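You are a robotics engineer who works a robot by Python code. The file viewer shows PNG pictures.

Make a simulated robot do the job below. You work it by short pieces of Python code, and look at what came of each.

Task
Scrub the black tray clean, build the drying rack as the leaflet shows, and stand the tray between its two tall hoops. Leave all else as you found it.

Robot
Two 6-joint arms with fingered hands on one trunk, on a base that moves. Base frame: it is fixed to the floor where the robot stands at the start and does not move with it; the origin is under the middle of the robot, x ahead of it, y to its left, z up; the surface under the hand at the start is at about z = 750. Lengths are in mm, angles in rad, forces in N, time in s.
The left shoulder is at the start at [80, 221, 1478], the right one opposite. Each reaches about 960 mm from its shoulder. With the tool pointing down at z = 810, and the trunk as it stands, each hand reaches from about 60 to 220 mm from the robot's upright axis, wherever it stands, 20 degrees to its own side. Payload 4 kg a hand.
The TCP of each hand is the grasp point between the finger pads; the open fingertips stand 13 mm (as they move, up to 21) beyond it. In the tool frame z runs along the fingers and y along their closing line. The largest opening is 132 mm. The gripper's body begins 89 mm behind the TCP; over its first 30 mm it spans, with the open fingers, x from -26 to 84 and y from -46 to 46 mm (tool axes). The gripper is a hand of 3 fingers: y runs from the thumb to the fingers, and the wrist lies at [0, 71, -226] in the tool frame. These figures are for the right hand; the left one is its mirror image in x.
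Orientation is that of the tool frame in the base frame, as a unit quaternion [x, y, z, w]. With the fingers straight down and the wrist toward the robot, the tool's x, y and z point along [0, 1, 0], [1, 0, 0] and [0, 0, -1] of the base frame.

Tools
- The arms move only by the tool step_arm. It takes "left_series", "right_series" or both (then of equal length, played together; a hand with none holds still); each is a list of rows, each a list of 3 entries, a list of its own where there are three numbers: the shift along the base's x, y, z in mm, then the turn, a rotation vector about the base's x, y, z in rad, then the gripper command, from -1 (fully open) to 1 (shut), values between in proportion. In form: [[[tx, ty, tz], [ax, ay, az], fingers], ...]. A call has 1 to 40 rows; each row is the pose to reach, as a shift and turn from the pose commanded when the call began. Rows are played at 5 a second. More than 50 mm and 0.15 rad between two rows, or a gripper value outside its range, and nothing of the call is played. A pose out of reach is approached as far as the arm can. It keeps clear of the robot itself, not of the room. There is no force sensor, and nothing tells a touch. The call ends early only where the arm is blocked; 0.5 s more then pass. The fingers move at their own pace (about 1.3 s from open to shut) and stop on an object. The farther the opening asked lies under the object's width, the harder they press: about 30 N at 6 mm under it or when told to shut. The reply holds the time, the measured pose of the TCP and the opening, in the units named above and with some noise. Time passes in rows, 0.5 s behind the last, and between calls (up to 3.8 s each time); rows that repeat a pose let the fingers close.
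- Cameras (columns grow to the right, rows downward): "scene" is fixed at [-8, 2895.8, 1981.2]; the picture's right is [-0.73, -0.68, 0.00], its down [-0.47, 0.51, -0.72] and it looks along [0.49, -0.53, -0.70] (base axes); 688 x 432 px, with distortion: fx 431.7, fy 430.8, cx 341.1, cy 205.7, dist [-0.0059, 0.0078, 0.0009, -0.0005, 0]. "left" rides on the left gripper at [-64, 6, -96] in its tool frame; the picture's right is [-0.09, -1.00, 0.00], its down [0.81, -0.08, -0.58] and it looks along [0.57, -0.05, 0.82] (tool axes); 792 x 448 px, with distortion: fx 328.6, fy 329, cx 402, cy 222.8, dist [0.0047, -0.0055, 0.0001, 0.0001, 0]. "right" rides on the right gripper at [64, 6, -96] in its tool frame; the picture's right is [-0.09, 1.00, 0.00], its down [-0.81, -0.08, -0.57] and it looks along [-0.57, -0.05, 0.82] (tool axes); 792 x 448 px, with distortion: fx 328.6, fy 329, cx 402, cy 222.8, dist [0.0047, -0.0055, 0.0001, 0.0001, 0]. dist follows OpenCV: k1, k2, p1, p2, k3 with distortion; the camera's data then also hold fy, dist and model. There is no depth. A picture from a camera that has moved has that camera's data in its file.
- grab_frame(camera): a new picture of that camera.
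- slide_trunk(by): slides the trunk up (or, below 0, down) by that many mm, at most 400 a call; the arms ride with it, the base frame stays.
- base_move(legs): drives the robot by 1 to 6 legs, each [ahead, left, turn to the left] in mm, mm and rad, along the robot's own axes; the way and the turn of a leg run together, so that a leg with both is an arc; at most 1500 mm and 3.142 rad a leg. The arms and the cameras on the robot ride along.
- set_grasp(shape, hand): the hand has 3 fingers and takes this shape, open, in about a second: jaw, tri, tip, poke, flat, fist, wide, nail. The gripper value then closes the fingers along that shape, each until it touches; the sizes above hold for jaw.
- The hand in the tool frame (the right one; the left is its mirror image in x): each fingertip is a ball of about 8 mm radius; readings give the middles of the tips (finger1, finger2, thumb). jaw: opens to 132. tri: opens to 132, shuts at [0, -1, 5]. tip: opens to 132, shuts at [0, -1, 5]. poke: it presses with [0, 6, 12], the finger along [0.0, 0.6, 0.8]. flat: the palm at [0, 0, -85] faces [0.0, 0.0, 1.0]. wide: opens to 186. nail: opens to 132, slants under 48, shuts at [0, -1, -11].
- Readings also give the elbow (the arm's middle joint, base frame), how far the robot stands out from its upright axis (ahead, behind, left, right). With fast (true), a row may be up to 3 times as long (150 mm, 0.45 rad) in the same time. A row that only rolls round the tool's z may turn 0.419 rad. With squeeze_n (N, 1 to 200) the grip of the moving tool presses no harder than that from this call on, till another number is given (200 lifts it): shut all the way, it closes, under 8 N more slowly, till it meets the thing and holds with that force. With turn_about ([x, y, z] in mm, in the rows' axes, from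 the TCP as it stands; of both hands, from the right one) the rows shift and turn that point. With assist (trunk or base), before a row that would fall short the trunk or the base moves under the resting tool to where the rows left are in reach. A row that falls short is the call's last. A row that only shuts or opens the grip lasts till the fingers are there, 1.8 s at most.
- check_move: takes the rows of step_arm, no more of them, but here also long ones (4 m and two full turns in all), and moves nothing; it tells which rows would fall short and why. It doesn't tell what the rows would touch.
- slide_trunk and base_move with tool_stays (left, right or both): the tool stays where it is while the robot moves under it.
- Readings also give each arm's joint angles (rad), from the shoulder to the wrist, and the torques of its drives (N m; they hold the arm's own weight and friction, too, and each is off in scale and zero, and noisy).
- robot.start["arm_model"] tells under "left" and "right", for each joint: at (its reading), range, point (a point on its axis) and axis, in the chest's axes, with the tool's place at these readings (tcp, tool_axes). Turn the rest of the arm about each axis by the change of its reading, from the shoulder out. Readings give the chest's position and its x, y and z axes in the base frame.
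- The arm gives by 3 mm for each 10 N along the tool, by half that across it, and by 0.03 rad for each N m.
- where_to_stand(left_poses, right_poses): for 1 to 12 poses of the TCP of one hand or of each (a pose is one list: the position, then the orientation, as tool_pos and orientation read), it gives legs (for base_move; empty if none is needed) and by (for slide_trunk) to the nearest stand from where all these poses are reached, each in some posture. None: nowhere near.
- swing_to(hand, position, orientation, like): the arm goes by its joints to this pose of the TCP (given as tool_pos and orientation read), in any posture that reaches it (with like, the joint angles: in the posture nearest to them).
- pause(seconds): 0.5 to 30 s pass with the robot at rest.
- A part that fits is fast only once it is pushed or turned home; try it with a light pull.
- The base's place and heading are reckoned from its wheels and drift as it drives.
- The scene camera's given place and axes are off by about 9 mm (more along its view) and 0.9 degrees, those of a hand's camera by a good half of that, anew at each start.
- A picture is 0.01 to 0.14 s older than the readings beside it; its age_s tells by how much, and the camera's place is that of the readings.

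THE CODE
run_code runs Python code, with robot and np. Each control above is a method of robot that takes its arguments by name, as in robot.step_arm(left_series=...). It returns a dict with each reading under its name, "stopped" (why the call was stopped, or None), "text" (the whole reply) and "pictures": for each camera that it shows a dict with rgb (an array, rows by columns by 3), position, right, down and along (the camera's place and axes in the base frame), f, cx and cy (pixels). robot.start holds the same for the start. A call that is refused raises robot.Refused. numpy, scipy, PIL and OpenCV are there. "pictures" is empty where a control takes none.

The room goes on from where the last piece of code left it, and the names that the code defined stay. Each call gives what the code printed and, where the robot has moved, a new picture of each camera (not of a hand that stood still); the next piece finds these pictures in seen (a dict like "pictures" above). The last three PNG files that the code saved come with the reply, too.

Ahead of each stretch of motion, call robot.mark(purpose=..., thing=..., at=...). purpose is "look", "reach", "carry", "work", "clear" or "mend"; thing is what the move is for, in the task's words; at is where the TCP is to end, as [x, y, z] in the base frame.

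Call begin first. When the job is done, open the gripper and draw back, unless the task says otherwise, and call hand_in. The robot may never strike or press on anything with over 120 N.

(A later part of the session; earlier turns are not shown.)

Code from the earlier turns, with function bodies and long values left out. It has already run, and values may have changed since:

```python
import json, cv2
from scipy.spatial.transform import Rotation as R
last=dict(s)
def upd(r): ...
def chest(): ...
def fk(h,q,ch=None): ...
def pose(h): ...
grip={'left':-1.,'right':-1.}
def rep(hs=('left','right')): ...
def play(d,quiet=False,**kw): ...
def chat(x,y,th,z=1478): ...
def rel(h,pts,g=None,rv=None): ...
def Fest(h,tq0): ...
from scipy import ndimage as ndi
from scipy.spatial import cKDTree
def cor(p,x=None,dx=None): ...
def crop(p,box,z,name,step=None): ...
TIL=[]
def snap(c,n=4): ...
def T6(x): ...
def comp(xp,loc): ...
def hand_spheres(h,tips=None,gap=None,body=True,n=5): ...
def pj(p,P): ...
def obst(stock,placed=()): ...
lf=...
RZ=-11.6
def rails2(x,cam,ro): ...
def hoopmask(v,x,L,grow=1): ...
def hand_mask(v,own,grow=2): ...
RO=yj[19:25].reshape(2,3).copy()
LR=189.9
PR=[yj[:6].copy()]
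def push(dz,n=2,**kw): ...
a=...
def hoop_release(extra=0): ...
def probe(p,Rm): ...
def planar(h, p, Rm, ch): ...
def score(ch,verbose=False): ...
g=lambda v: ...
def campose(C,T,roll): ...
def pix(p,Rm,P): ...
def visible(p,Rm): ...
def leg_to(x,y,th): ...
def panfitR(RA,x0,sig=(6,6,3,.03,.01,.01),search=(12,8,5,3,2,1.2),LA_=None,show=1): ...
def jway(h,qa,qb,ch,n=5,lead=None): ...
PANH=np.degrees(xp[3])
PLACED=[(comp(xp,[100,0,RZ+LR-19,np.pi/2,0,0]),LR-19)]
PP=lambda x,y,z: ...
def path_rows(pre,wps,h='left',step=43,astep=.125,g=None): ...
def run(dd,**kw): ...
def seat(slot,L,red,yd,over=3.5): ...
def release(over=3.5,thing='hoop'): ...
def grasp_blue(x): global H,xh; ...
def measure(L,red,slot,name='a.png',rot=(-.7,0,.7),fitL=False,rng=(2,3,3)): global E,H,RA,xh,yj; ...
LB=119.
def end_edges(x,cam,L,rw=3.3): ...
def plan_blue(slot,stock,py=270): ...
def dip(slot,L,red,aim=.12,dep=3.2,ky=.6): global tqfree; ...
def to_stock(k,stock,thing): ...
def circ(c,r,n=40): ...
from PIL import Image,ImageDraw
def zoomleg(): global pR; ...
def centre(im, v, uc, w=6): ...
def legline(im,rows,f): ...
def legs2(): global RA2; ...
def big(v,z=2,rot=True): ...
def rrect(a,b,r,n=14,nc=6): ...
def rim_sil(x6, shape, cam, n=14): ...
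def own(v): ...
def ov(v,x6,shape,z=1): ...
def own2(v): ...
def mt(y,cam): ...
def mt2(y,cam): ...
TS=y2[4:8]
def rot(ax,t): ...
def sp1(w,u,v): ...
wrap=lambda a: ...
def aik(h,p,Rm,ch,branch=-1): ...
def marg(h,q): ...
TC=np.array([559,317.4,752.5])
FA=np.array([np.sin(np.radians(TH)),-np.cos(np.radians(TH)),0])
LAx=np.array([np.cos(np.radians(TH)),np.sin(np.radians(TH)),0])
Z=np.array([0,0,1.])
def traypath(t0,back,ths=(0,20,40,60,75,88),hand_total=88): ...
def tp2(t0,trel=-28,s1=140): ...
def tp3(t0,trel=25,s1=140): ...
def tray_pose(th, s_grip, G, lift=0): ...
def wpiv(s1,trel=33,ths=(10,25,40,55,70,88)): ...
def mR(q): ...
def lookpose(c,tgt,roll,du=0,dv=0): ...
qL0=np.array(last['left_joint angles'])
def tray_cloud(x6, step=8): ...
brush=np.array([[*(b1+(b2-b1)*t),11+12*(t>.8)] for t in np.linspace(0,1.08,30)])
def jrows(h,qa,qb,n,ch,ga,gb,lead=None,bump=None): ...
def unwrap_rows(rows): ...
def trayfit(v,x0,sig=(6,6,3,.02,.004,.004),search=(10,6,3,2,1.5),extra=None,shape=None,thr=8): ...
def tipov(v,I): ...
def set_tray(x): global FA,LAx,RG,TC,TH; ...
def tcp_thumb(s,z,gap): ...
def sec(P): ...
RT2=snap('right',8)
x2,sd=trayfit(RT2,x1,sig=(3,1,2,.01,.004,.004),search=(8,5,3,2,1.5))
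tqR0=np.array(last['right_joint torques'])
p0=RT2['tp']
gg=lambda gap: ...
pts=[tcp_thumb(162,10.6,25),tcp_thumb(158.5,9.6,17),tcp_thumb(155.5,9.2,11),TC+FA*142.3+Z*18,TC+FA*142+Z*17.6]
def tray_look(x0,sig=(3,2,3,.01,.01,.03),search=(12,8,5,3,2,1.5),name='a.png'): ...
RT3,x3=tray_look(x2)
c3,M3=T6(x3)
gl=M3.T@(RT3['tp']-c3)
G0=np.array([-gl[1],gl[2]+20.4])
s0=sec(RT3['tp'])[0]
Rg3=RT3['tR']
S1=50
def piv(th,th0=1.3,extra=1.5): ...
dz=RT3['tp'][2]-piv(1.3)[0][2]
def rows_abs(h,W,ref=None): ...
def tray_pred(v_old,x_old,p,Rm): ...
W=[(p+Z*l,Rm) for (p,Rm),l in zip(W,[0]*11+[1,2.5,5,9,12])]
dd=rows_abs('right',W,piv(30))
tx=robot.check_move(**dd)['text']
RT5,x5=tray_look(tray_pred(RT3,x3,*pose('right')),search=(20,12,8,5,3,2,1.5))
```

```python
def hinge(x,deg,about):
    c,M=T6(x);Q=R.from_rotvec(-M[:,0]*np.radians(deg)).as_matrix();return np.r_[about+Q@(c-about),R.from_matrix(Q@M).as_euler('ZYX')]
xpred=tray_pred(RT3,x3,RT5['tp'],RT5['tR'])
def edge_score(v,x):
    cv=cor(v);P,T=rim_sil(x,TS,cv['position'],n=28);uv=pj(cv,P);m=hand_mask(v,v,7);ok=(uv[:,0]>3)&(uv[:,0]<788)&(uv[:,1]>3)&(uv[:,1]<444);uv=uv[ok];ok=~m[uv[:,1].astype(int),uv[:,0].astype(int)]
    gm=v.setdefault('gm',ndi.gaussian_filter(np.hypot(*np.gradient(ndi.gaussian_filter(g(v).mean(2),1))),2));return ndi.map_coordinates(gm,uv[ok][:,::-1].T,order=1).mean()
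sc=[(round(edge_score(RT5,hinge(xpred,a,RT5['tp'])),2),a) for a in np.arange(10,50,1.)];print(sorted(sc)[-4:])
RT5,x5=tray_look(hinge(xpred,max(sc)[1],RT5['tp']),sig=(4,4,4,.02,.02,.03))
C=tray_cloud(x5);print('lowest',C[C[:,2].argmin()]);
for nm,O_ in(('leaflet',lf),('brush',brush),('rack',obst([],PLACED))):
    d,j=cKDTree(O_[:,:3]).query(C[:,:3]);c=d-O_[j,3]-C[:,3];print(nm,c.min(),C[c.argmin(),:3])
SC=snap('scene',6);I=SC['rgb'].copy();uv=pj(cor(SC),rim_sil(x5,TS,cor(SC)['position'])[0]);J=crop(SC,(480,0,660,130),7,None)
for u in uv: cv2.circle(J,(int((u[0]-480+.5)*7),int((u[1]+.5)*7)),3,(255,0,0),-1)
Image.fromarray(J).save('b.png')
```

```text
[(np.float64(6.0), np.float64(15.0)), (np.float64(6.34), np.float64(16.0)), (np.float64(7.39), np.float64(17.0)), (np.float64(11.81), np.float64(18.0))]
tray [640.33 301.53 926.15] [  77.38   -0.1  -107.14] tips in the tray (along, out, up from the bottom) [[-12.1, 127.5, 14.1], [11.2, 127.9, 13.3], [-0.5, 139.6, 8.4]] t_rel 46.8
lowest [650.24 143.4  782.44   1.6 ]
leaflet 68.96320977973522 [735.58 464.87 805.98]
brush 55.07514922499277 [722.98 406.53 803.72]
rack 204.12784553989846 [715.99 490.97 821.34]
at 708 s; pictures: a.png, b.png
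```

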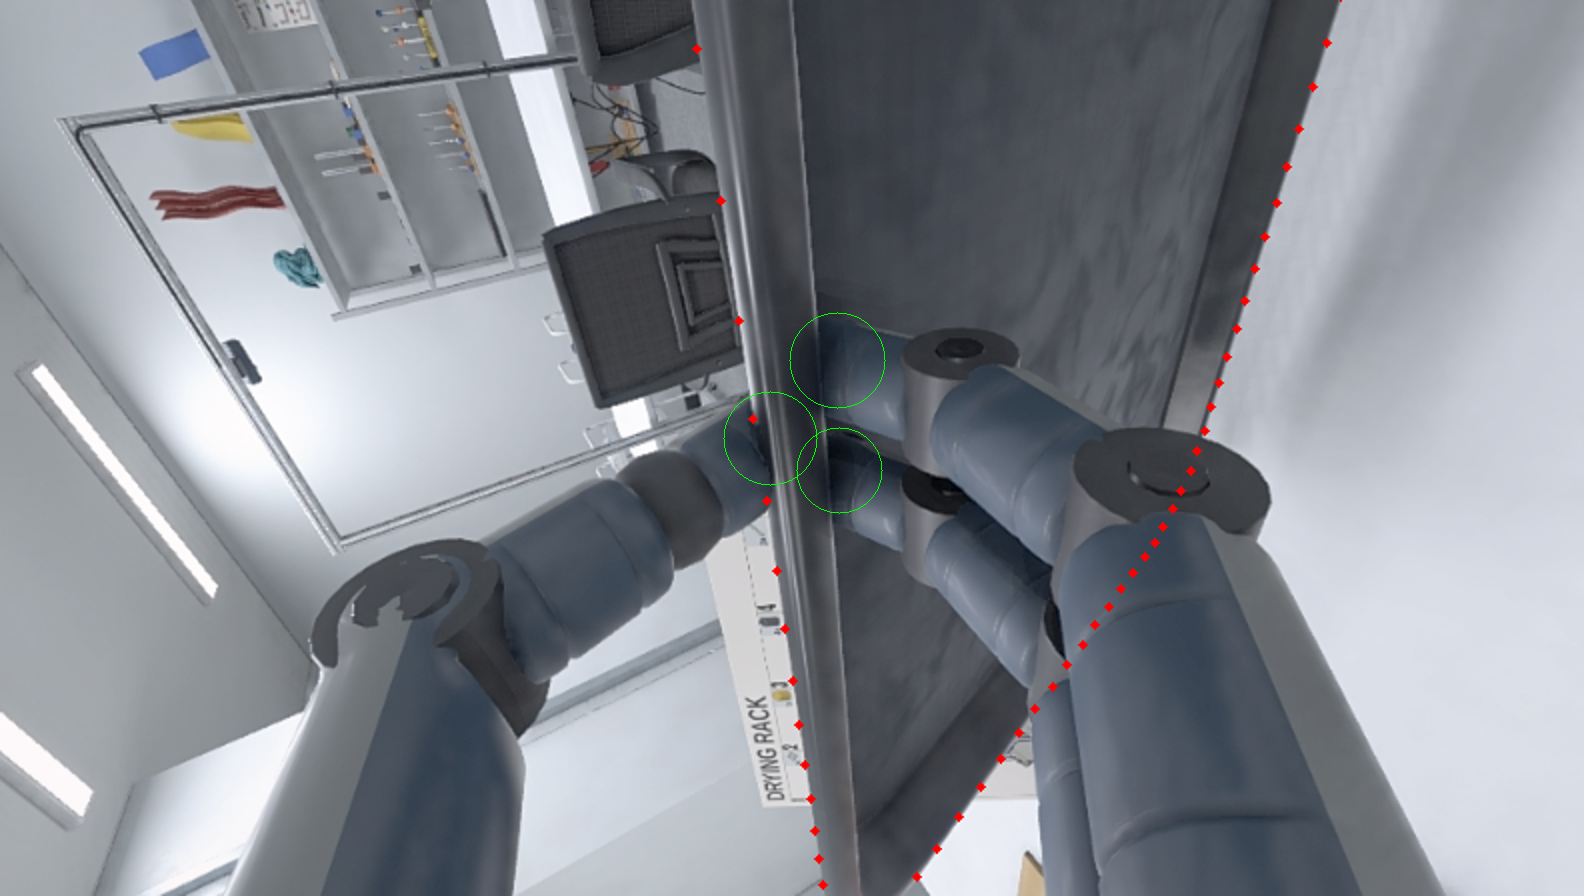

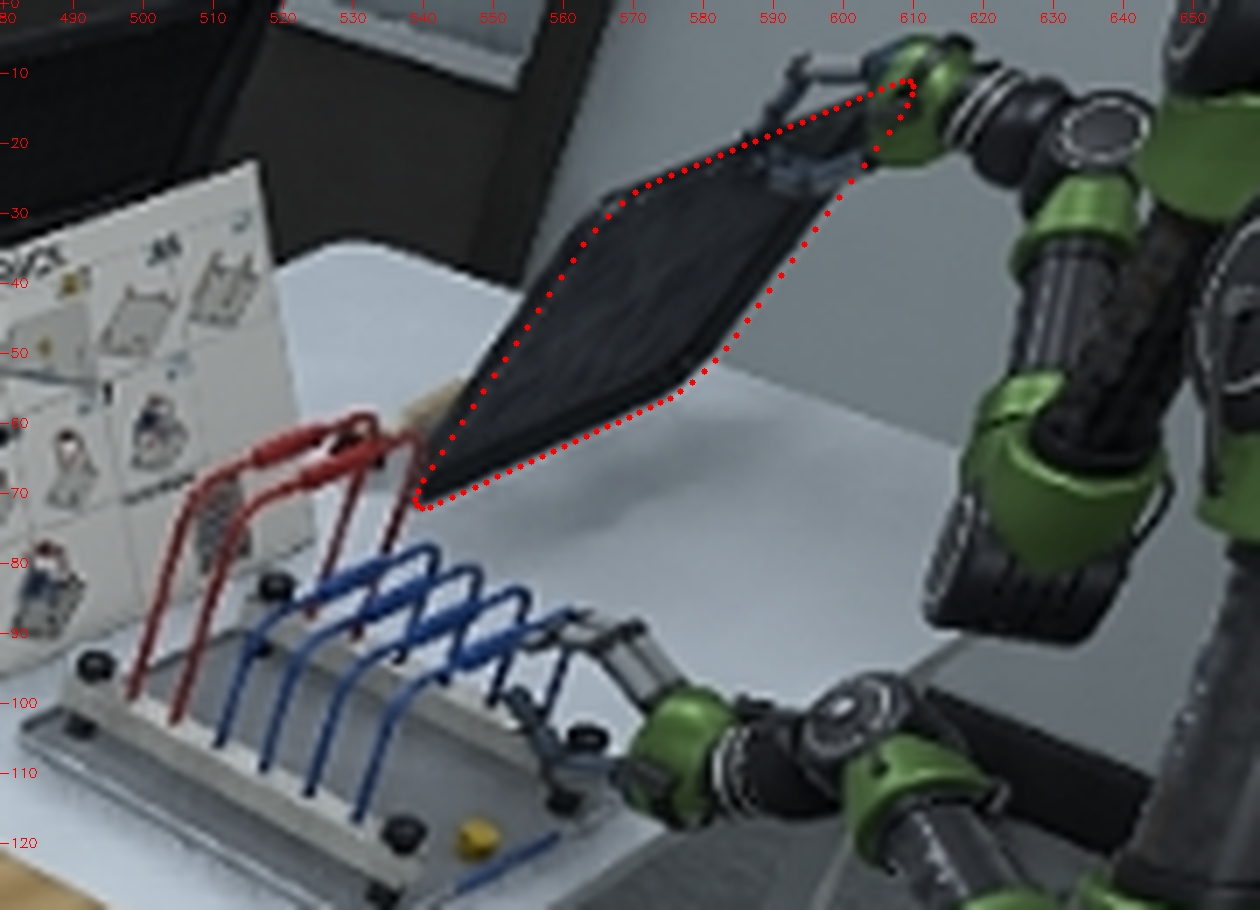

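```python
p0,R0=pose('right');W=[(p0+Z*12*f,R.from_rotvec(LAx*np.radians(18)*f).as_matrix()@R0) for f in(.08,.25,.5,.75,.93,1)]
print(aik('right',*W[-1],chest()))
dd=rows_abs('right',W);tx=robot.check_move(**dd)['text'];print(tx[:100]);assert tx.startswith('every')
play(dd);print(last['right_fingertips'])
def tray_find(vo,xo,rng=(-12,25)):
    v=snap('right',4);xq=tray_pred(vo,xo,v['tp'],v['tR']);sc=[(edge_score(v,hinge(xq,a,v['tp'])),a) for a in np.arange(*rng,.5)];print('turned in the pinch by',max(sc)[1])
    return tray_look(hinge(xq,max(sc)[1],v['tp']),sig=(2,2,2,.02,.02,.03),search=(6,4,2.5,1.5))
RT6,x6=tray_find(RT5,x5)
a=snap('right',1);b=robot.grab_frame('right');print(np.abs(a['rgb'].astype(float)-RT6['rgb']).mean())
```

```text
[ 1.45  0.17  0.    2.18  1.   -1.24  2.49]
every row is in reach
right fingertips at the last pose, as now bent (base frame): [[604.0, 296.0, 1
right [ 610.5  307.4 1070.8] head -101.9 z [0.666, -0.139, -0.733] gap 7.2 q [1.464, 0.176, 0.0, 2.175, 1.021, -1.241, 2.485] tq [-1.28, 17.72, 0.75, 10.59, 0.59, 1.04, -0.22]
[[11.4, 8.7, 3.9], [-12.1, 7.2, 4.4], [0.7, -4.6, -0.6]]
turned in the pinch by 1.0
tray [603.74 310.44 935.5 ] [ 77.91  -0.05 -90.79] tips in the tray (along, out, up from the bottom) [[-12.1, 127.6, 15.1], [11.4, 128.3, 13.8], [-1.4, 139.9, 8.3]] t_rel 48.0
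Traceback (most recent call last):
  File "code365", line 9, in <module>
    a=snap('right',1);b=robot.grab_frame('right');print(np.abs(a['rgb'].astype(float)-RT6['rgb']).mean())
                        ~~~~~~~~~~~~~~~~^^^^^^^^^
TypeError: Robot.__getattr__.<locals>.call() takes 0 positional arguments but 1 was given
at 710 s; pictures: scene, right, a.png
```

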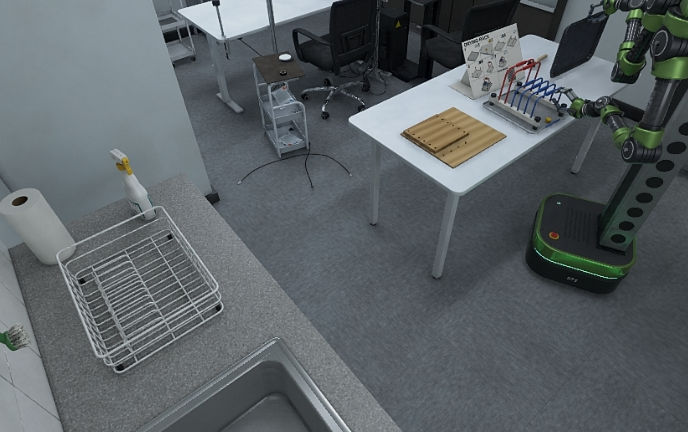

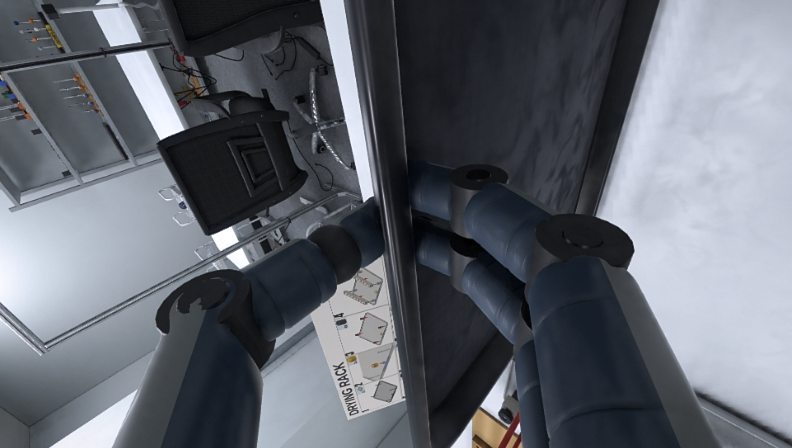

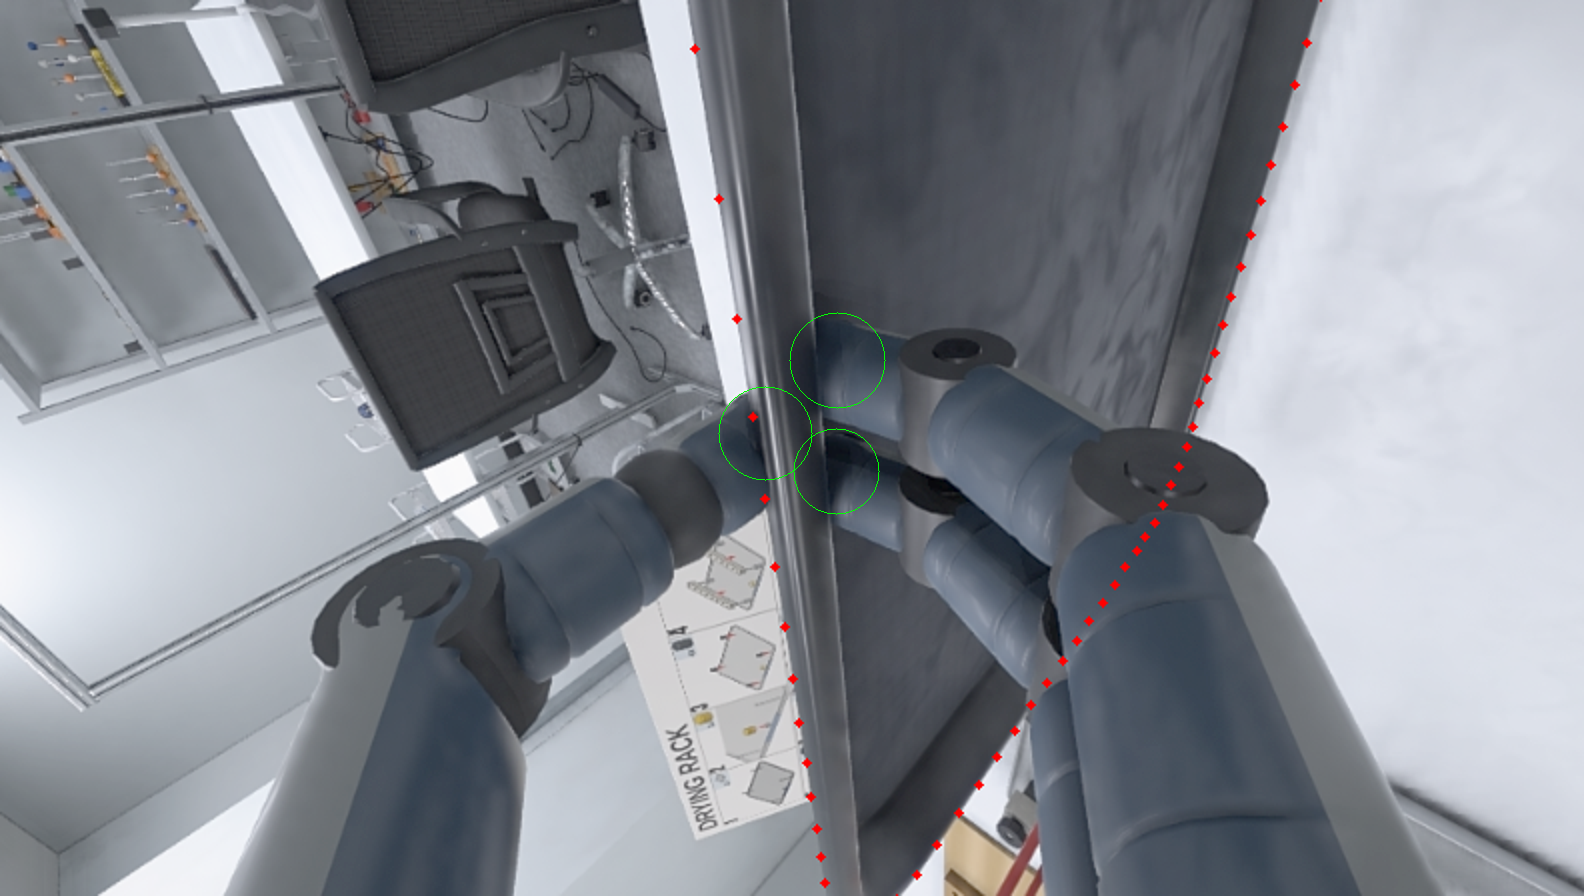

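```python
c6,M6=T6(x6);HT=(RT6['tR'].T@(c6-RT6['tp']),RT6['tR'].T@M6)     # tray in the tool frame
def tcp_tray(px,py,h,lean=0,yaw=0,H_=None):
    # px: rack x of the middle of the tray's thickness at its lower edge; h: height of the lower edge over the rails
    H_=H_ or HT;Mt=R.from_euler('ZYX',[PANH+90+yaw,0,-90+lean],degrees=True).as_matrix();low=np.array([0,151.7,-9.4]);c=PP(px,py,h)-Mt@low;Rm=Mt@H_[1].T;return c-Rm@H_[0],Rm
print(tcp_tray(80,0,0),RT6['tR'])
for st in[(110,1400,0,1583),(150,1400,-.15,1583),(150,1370,-.15,1583),(190,1400,-.3,1583),(190,1370,-.3,1583),(220,1380,-.4,1583)]:
    ch=chat(*st);ps=[tcp_tray(80,0,h) for h in(215,100,0)];ps.append((ps[-1][0]-ps[-1][1][:,2]*110,ps[-1][1]));print(st,[round(float(mR(aik('right',*p,ch))),2) for p in ps])
    o=[]
    for py in(370,430,490):
      for pz in(200,250,300,350):
        for roll in range(0,360,15):
          for dv in(-8,4,16):
            p,Rm=lookpose(PP(80,py,pz),PP(80,0,190),roll,0,dv);q=aik('left',p,Rm,ch,-1);m=marg('left',q)
            if m>.15 and q[5]<-.4: o.append((round(float(np.abs(q-qL0).max()),2),py,pz,roll,dv,round(float(m),2),q))
    o.sort(key=lambda t:np.hypot(t[1],(t[2]-190)*1.5)/100+t[0]*.7)
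    for t in o[:3]: print('   ',t)
```

```text
(array([ 699.77,  820.33, 1092.7 ]), array([[-0.23, -0.72,  0.65],
       [-0.97,  0.17, -0.15],
       [-0.  , -0.67, -0.74]])) [[-0.2  -0.72  0.67]
 [-0.98  0.15 -0.14]
 [-0.   -0.68 -0.73]]
(110, 1400, 0, 1583) [0.37, 0.66, 1.04, 0.65]
    (1.83, 370, 350, 195, 16, 0.3, array([-0.59,  0.81,  0.  ,  0.61,  1.14, -0.45,  2.71]))
    (2.23, 370, 350, 210, 16, 0.38, array([-0.59,  0.73,  0.  ,  0.68,  1.53, -0.49,  2.16]))
    (2.04, 430, 300, 195, 4, 0.22, array([-0.52,  0.78,  0.  ,  0.52,  1.35, -0.42,  2.42]))
(150, 1400, -0.15, 1583) [0.35, 0.64, 1.02, 0.33]
    (2.26, 370, 250, 180, 16, 0.23, array([-0.45,  0.69,  0.  ,  0.53,  1.57, -0.45,  2.59]))
    (1.93, 370, 300, 195, 16, 0.28, array([-0.47,  0.53,  0.  ,  0.93,  1.24, -0.44,  2.72]))
    (2.64, 370, 250, 195, 16, 0.31, array([-0.45,  0.61,  0.  ,  0.61,  1.94, -0.49,  2.07]))
(150, 1370, -0.15, 1583) [0.3, 0.58, 0.95, 0.22]
    (2.1, 370, 250, 180, 16, 0.24, array([-0.4 ,  0.59,  0.  ,  0.71,  1.4 , -0.5 ,  2.76]))
    (1.89, 370, 300, 195, 16, 0.23, array([-0.43,  0.47,  0.  ,  1.04,  1.19, -0.49,  2.77]))
    (2.49, 370, 250, 195, 16, 0.46, array([-0.41,  0.52,  0.  ,  0.76,  1.79, -0.52,  2.22]))
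(190, 1400, -0.3, 1583) [0.35, 0.64, 1.0, 0.3]
    (2.3, 370, 250, 195, 16, 0.55, array([-0.35,  0.33,  0.  ,  1.07,  1.61, -0.41,  2.45]))
    (2.52, 370, 200, 180, 16, 0.44, array([-0.31,  0.46,  0.  ,  0.74,  1.82, -0.48,  2.44]))
    (2.19, 370, 300, 210, 16, 0.67, array([-0.38,  0.26,  0.  ,  1.27,  1.49, -0.42,  2.33]))
(190, 1370, -0.3, 1583) [0.3, 0.57, 0.93, 0.22]
    (2.24, 370, 250, 195, 16, 0.49, array([-0.3 ,  0.27,  0.  ,  1.16,  1.54, -0.46,  2.51]))
    (2.41, 370, 200, 180, 16, 0.45, array([-0.26,  0.38,  0.  ,  0.86,  1.71, -0.52,  2.55]))
    (2.15, 370, 300, 210, 16, 0.63, array([-0.32,  0.21,  0.  ,  1.35,  1.46, -0.47,  2.37]))
(220, 1380, -0.4, 1583) [0.32, 0.6, 0.94, 0.24]
    (2.15, 370, 250, 195, 16, 0.38, array([-0.26,  0.14,  0.  ,  1.32,  1.45, -0.41,  2.62]))
    (2.3, 370, 200, 180, 16, 0.31, array([-0.21,  0.23,  0.  ,  1.08,  1.6 , -0.47,  2.7 ]))
    (2.07, 370, 300, 210, 16, 0.54, array([-0.28,  0.09,  0.  ,  1.49,  1.37, -0.42,  2.46]))
at 710 s; pictures: none, as the robot has not moved
```

```python
ST=(155,1400,-.17);ZC=1583
qR=np.array(last['right_joint angles']);qL=np.array(last['left_joint angles']);print(qR,qL,chest()[0])
leg=leg_to(*ST);print(leg)
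def armS(h,q,ch,gap):
    p,Rm,pts=fk(h,q,ch);S=hand_spheres(h,gap=gap);out=[np.c_[p+S[:,:3]@Rm.T,S[:,3]]]
    for a,b,r in((pts[1],pts[3],62),(pts[3],pts[5],55)): out.append(np.array([[*(a+(b-a)*t),r] for t in np.linspace(0,1,9)]))
    return np.vstack(out),p,Rm
def trayS(p,Rm,H_=None):
    H_=H_ or HT;return tray_cloud(np.r_[p+Rm@H_[0],R.from_matrix(Rm@H_[1]).as_euler('ZYX')],step=16)
def gapAB(A,B):
    d,j=cKDTree(B[:,:3]).query(A[:,:3],k=4);return round(float(((d-B[j,3]).min(1)-A[:,3]).min()))
OO=np.vstack([obst([],PLACED),lf,brush]);bx,by,bt=last['robot x, y, heading']
def on_leg(f):
    dt=leg[2]*f;d=R.from_euler('z',bt+dt/2).apply([leg[0]*f,leg[1]*f,0])*np.sinc(dt/2/np.pi);return bx+d[0],by+d[1],bt+dt
for z in(1340,1370,1400,1460,1583):
    ch=chat(bx,by,bt,z);A,p,Rm=armS('right',qR,ch,7);B=armS('left',qL,ch,30)[0];print('z',z,gapAB(trayS(p,Rm),OO),gapAB(A,OO),gapAB(B,OO))
for f in np.linspace(0,1,7):
    ch=chat(*on_leg(f),ZC);A,p,Rm=armS('right',qR,ch,7);B,pl,_=armS('left',qL,ch,30);print(round(f,2),np.round(on_leg(f),2),p.round(),pl.round(),gapAB(trayS(p,Rm),OO),gapAB(A,OO),gapAB(B,OO))
ch=chat(*ST,ZC)
for py,pz,roll in((390,290,195),(400,300,200),(390,270,195),(400,300,205)):
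    pL,RL=lookpose(PP(80,py,pz),PP(80,0,190),roll,0,16);q=aik('left',pL,RL,ch,-1);print(py,pz,roll,q,pL.round(),RL[:,2])
```

```text
[ 1.46  0.18  0.    2.17  1.02 -1.24  2.48] [-1.22 -0.39  0.    2.   -0.7  -0.9   0.91] [ 115.2  876.1 1341.6]
[77.57478566843992, 523.2035043335451, -0.48]
z 1340 125 214 21
z 1370 134 225 14
z 1400 144 238 28
z 1460 177 270 80
z 1583 239 355 185
0.0 [114.6  877.7    0.31] [ 611.  306. 1316.] [ 492.  870. 1145.] 239 355 185
0.17 [103.8  965.17   0.23] [ 553.  356. 1316.] [ 480.  927. 1145.] 208 348 197
0.33 [ 100.03 1053.22    0.15] [ 499.  410. 1316.] [ 472.  985. 1145.] 183 351 214
0.5 [ 103.31 1141.29    0.07] [ 450.  468. 1316.] [ 468. 1044. 1145.] 172 366 238
0.67 [ 113.62 1228.81   -0.01] [ 405.  530. 1316.] [ 470. 1102. 1145.] 157 383 265
0.83 [ 130.88 1315.23   -0.09] [ 366.  596. 1316.] [ 476. 1161. 1145.] 139 403 299
1.0 [ 155.   1400.     -0.17] [ 331.  664. 1316.] [ 486. 1218. 1145.] 142 425 338
390 290 195 [-0.42  0.48  0.    0.99  1.32 -0.47  2.66] [ 758. 1089. 1095.] [-0.11 -0.83 -0.54]
400 300 200 [-0.41  0.44  0.    1.05  1.37 -0.49  2.56] [ 758. 1099. 1102.] [-0.08 -0.83 -0.55]
390 270 195 [-0.41  0.5   0.    0.88  1.57 -0.47  2.44] [ 758. 1089. 1080.] [-0.12 -0.86 -0.5 ]
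400 300 205 [-0.41  0.43  0.    1.05  1.52 -0.5   2.35] [ 756. 1100. 1101.] [-0.06 -0.84 -0.54]
at 710 s; pictures: none, as the robot has not moved
```

```python
robot.mark(purpose='carry',thing='black tray',at=list(map(float,tcp_tray(80,0,0)[0])))
r=upd(robot.slide_trunk(by=240));print(r['stopped'],last['chest position'],last['right_tool_pos'],last['right_fingertips'])
RT7,x7=tray_find(RT6,x6,(-6,6))
assert r['stopped'] is None and x7[2]>1160 and abs(np.degrees(x7[5])+91)<4
r=upd(robot.base_move(legs=[leg_to(*ST)]));print(r['stopped'],last['robot x, y, heading'],last['chest position']);rep(['left','right'])
RT8,x8=tray_find(RT7,x7,(-6,6))
```

```text
None [116.3, 876.3, 1577.8] [609.6, 308.3, 1311.5] [[12.0, 7.3, 4.8], [-12.1, 7.2, 4.4], [0.7, -4.6, -0.6]]
turned in the pinch by -0.5
tray [ 601.24  308.57 1173.93] [ 77.57   0.28 -89.91] tips in the tray (along, out, up from the bottom) [[-13.2, 127.8, 13.8], [10.9, 128.3, 14.3], [-1.9, 139.9, 8.9]] t_rel 47.2
None [156.7, 1395.9, -0.162] [156.3, 1404.0, 1578.8]
left [ 488.  1225.4 1141. ] head 48.8 z [0.751, -0.656, 0.08] gap 29.4 q [-1.22, -0.393, 0.0, 2.004, -0.696, -0.908, 0.904] tq [-1.08, 2.72, 0.07, 6.85, -0.41, 0.3, -0.03]
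right [ 336.1  671.8 1314.5] head -129.1 z [0.528, -0.429, -0.733] gap 5.7 q [1.466, 0.176, 0.0, 2.175, 1.021, -1.241, 2.485] tq [-0.65, 17.63, 0.49, 10.64, 0.62, 1.07, -0.22]
turned in the pinch by -1.0
tray [ 328.26  678.49 1176.73] [ 50.62   0.3  -89.  ] tips in the tray (along, out, up from the bottom) [[-13.1, 127.7, 14.0], [11.0, 128.2, 14.4], [-1.7, 139.5, 6.9]] t_rel 46.1
at 716 s; pictures: scene, right, left, a.png
```

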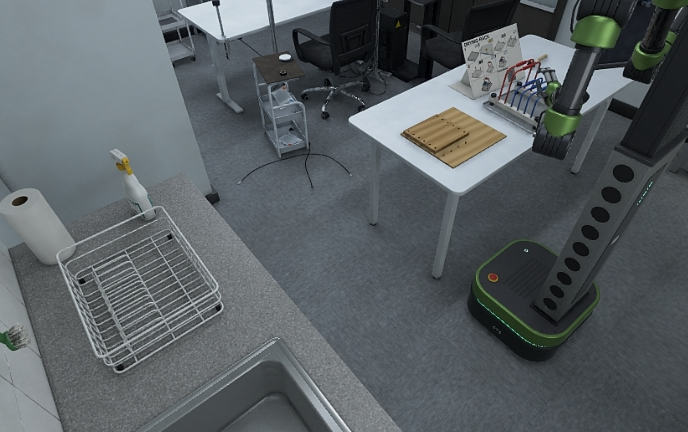

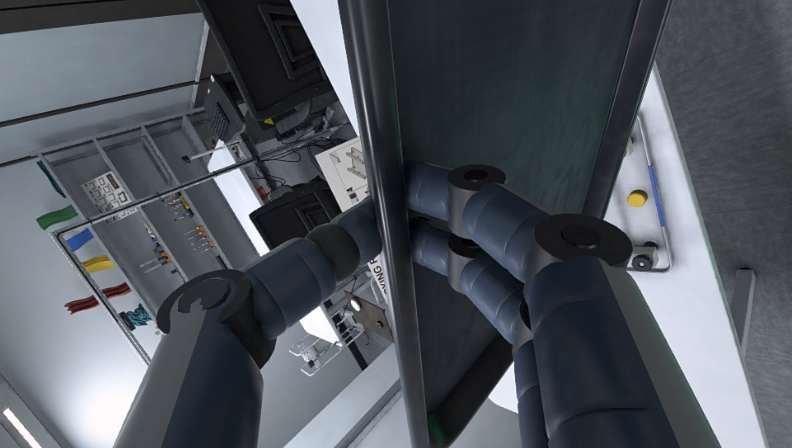

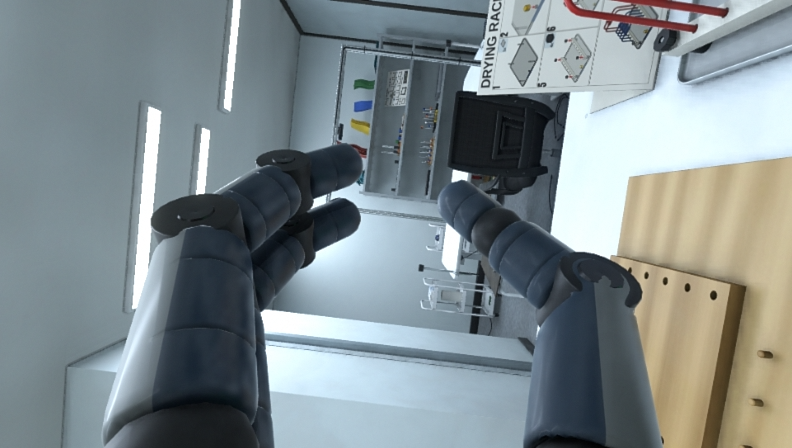

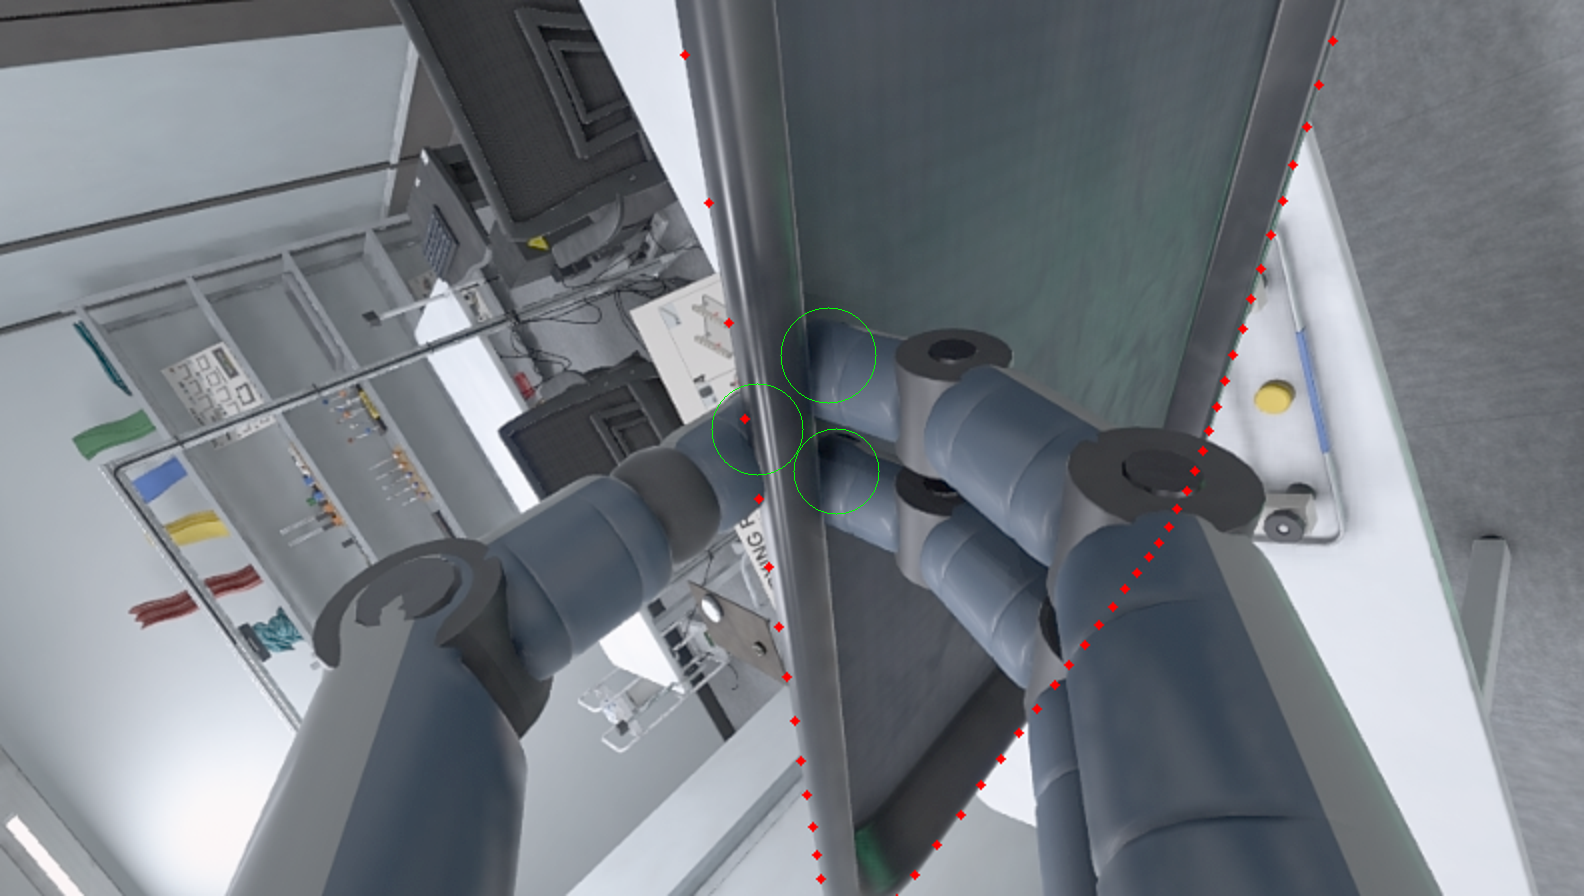

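```python
LT8=snap('left',6)
def rackpts(x):
    P=[]
    for s,L in((100,LR),(60,LR),(20,LB),(-20,LB),(-60,LB),(-100,LB)):
        for sy in(-100,100): P+=[comp(x,[s,sy,RZ+z,0,0,0])[:3] for z in np.arange(0,L-45,12)]
        P+=[comp(x,[s,y,RZ+L-19,0,0,0])[:3] for y in np.arange(-70,71,14)]
    return np.array(P)
def ovp(v,P,I=None,col=(0,255,0),z=2):
    I=np.array(Image.fromarray(g(v)).resize((792*z,448*z),Image.BICUBIC)) if I is None else I
    for u in pj(cor(v),P): cv2.circle(I,(int((u[0]+.5)*z),int((u[1]+.5)*z)),2,col,-1)
    return I
cl=cor(LT8);cr=cor(RT8)
A=ovp(LT8,np.vstack([rackpts(PR[0]),rails2(PR[0],cl['position'],RO)[0]]))[0:300,900:1584];B=ovp(RT8,rails2(PR[0],cr['position'],RO)[0])[330:630,900:1584]
Image.fromarray(np.vstack([A,B])).resize((1368,1200),Image.BICUBIC).save('a.png')
c8,M8=T6(x8);HT=(RT8['tR'].T@(c8-RT8['tp']),RT8['tR'].T@M8)
ch=chest();qL=np.array(last['left_joint angles']);qR=np.array(last['right_joint angles'])
pL,RL=lookpose(PP(80,400,300),PP(80,0,190),200,0,16);qLb=aik('left',pL,RL,ch,-1);print(qL,qLb)
N=24;rowsL,WL=jrows('left',qL,qLb,N,ch,grip['left'],-1)
p0,R0=pose('right');p1,R1=tcp_tray(80,0,208);u=np.sin(np.linspace(0,np.pi/2,N+1)[1:])**2;rv=R.from_matrix(R1@R0.T).as_rotvec()
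WR=[(p0+(p1-p0)*f+Z*8*np.sin(np.pi*f),R.from_rotvec(rv*f).as_matrix()@R0) for f in u]
for i in range(0,N,2):
    i+=1;ql=aik('left',*WL[i],ch);qr=aik('right',*WR[i],ch);A=armS('right',qr,ch,7)[0];B=armS('left',ql,ch,132)[0];Tt=trayS(*WR[i]);print(i,WL[i][0].round(),WR[i][0].round(),'tray-room',gapAB(Tt,OO),'left-room',gapAB(B,OO),'left-tray',gapAB(B,Tt),'arms',gapAB(A,B),round(float(mR(qr)),2),ql)
dd={'left_series':rowsL,**rows_abs('right',WR)};print(robot.check_move(**dd)['text'][:300])
```

```text
[-1.22 -0.39  0.    2.   -0.7  -0.91  0.9 ] [-0.42  0.46  0.    1.04  1.36 -0.49  2.57]
max step 30.5 mm 0.175 rad
1 [ 505. 1221. 1116.] [ 342.  674. 1313.] tray-room 138 left-room 285 left-tray 363 arms 179 0.38 [-1.16 -0.35  0.    1.94 -0.57 -0.87  0.99]
3 [ 530. 1213. 1083.] [ 360.  681. 1314.] tray-room 131 left-room 253 left-tray 336 arms 190 0.36 [-1.09 -0.27  0.    1.86 -0.38 -0.84  1.14]
5 [ 552. 1206. 1051.] [ 389.  693. 1315.] tray-room 122 left-room 224 left-tray 303 arms 192 0.35 [-1.02 -0.19  0.    1.77 -0.2  -0.8   1.29]
7 [ 571. 1197. 1023.] [ 427.  709. 1315.] tray-room 117 left-room 197 left-tray 264 arms 191 0.34 [-0.95 -0.12  0.    1.69 -0.02 -0.77  1.43]
9 [ 588. 1186. 1000.] [ 471.  727. 1316.] tray-room 116 left-room 175 left-tray 219 arms 198 0.34 [-0.88 -0.04  0.    1.6   0.17 -0.73  1.58]
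11 [ 602. 1173.  985.] [ 517.  746. 1315.] tray-room 110 left-room 160 left-tray 173 arms 212 0.36 [-0.81  0.03  0.    1.52  0.35 -0.69  1.73]
13 [ 618. 1156.  980.] [ 564.  765. 1313.] tray-room 87 left-room 157 left-tray 130 arms 230 0.39 [-0.74  0.11  0.    1.43  0.53 -0.66  1.88]
15 [ 636. 1138.  987.] [ 608.  783. 1309.] tray-room 67 left-room 155 left-tray 90 arms 248 0.38 [-0.67  0.19  0.    1.34  0.71 -0.62  2.03]
17 [ 660. 1120. 1005.] [ 646.  798. 1306.] tray-room 46 left-room 145 left-tray 58 arms 266 0.38 [-0.6   0.26  0.    1.26  0.89 -0.58  2.18]
19 [ 692. 1106. 1035.] [ 675.  810. 1303.] tray-room 34 left-room 162 left-tray 39 arms 285 0.38 [-0.53  0.34  0.    1.17  1.08 -0.55  2.34]
21 [ 732. 1099. 1076.] [ 693.  818. 1301.] tray-room 31 left-room 202 left-tray 62 arms 294 0.39 [-0.45  0.41  0.    1.09  1.26 -0.51  2.49]
23 [ 758. 1099. 1102.] [ 699.  820. 1301.] tray-room 31 left-room 217 left-tray 88 arms 295 0.39 [-0.42  0.46  0.    1.04  1.36 -0.49  2.57]
left hand would fall short: row 20 (row 20: joint 4 at its end (1 is at the shoulder); short by 7.0 mm and 1.798 rad; another posture of the arm reaches the last pose; with assist the robot looks for a place from which the rows are in reach)
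left fingertips at the last pose, as now bent (base frame)
at 716 s; pictures: scene, a.png
```

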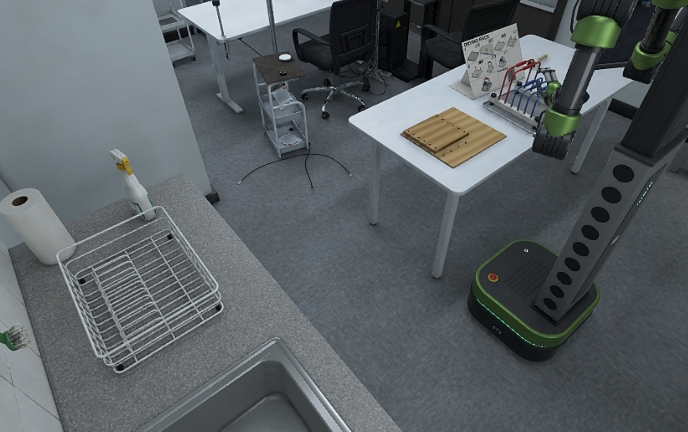

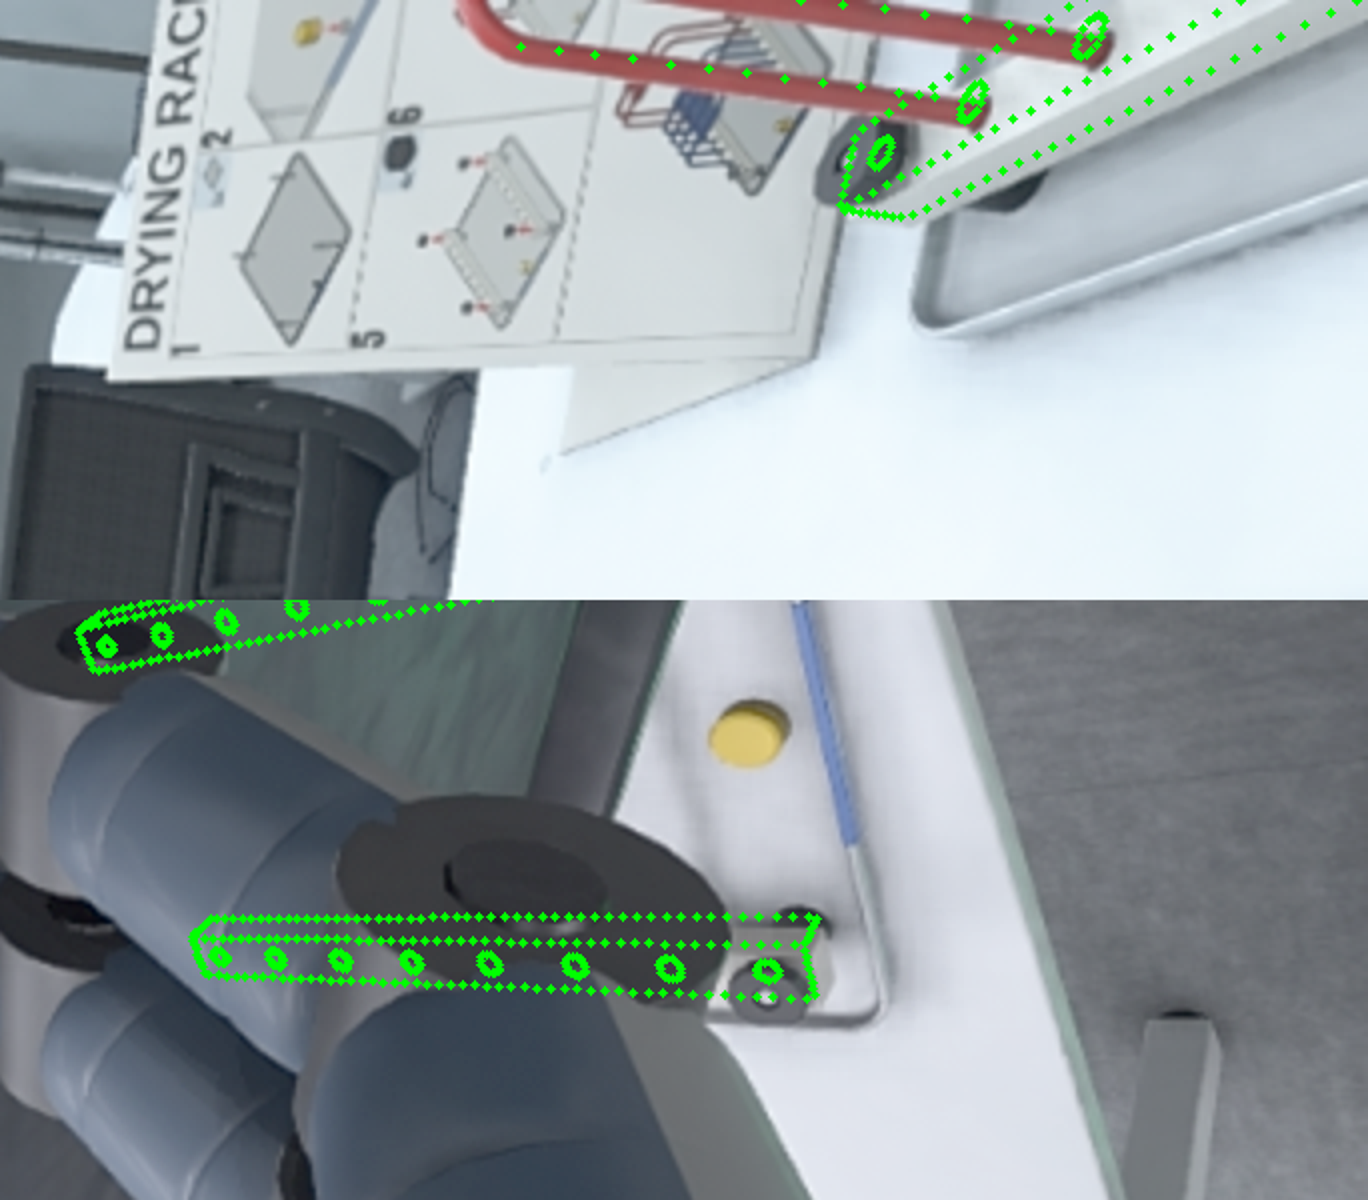

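```python
N=29;rowsL,WL=jrows('left',qL,qLb,N,ch,grip['left'],-1,bump=[.06,0,0,0,0,0,0]);rowsL=unwrap_rows(rowsL)
u=np.sin(np.linspace(0,np.pi/2,N+1)[1:])**2;p1,R1=tcp_tray(78,0,206);rv=R.from_matrix(R1@R0.T).as_rotvec()
WR=[(p0+(p1-p0)*f+Z*8*np.sin(np.pi*f),R.from_rotvec(rv*f).as_matrix()@R0) for f in u]
mn=np.min([[gapAB(trayS(*WR[i]),OO),gapAB(armS('left',aik('left',*WL[i],ch),ch,132)[0],np.vstack([OO,trayS(*WR[i])]))] for i in range(N)],0);print(mn);assert mn[0]>24 and mn[1]>40
dd={'left_series':rowsL,**rows_abs('right',WR)};tx=robot.check_move(**dd)['text'];print(tx[:200]);assert tx.startswith('every')
robot.mark(purpose='carry',thing='black tray',at=list(map(float,tcp_tray(80,0,0)[0])))
play(dd,fast=True);print(last['right_fingertips'])
RT9,x9=tray_find(RT8,x8,(-8,6));LT9=snap('left',10)
Image.fromarray(ovp(LT9,rackpts(PR[0]))).rotate(180).save('b.png')
```

```text
max step 23.8 mm 0.141 rad
largest change of the turn vector 0.144 3.8172077264710214
[29 55]
every row is in reach
left fingertips at the last pose, as now bent (base frame): [[744.0, 1104.0, 1083.0], [732.0, 1095.0, 1101.0], [778.0, 1084.0, 1112.0]]
right fingertips at the last pose, as now 
left [ 758.5 1095.5 1104.2] head -140.8 z [-0.087, -0.834, -0.545] gap 131.9 q [-0.419, 0.443, 0.0, 1.072, 1.34, -0.49, 2.59] tq [-0.32, 16.75, -0.47, 7.3, 0.66, -0.22, 0.06]
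right [ 693.8  817.  1298.6] head -103.2 z [0.675, -0.153, -0.722] gap 5.5 q [0.639, 0.26, 0.0, 1.998, 0.719, -0.955, 2.609] tq [-0.49, 20.28, 0.81, 11.81, 0.47, 1.17, -0.25]
[[11.9, 6.0, 2.9], [-12.5, 5.5, 3.6], [0.6, -6.0, 1.3]]
turned in the pinch by -1.5
tray [ 683.97  821.3  1162.62] [ 76.3   -0.12 -88.15] tips in the tray (along, out, up from the bottom) [[-12.8, 129.8, 14.8], [11.6, 129.7, 14.1], [-1.5, 139.5, 7.6]] t_rel 44.5
at 724 s; pictures: scene, right, left, a.png, b.png
```

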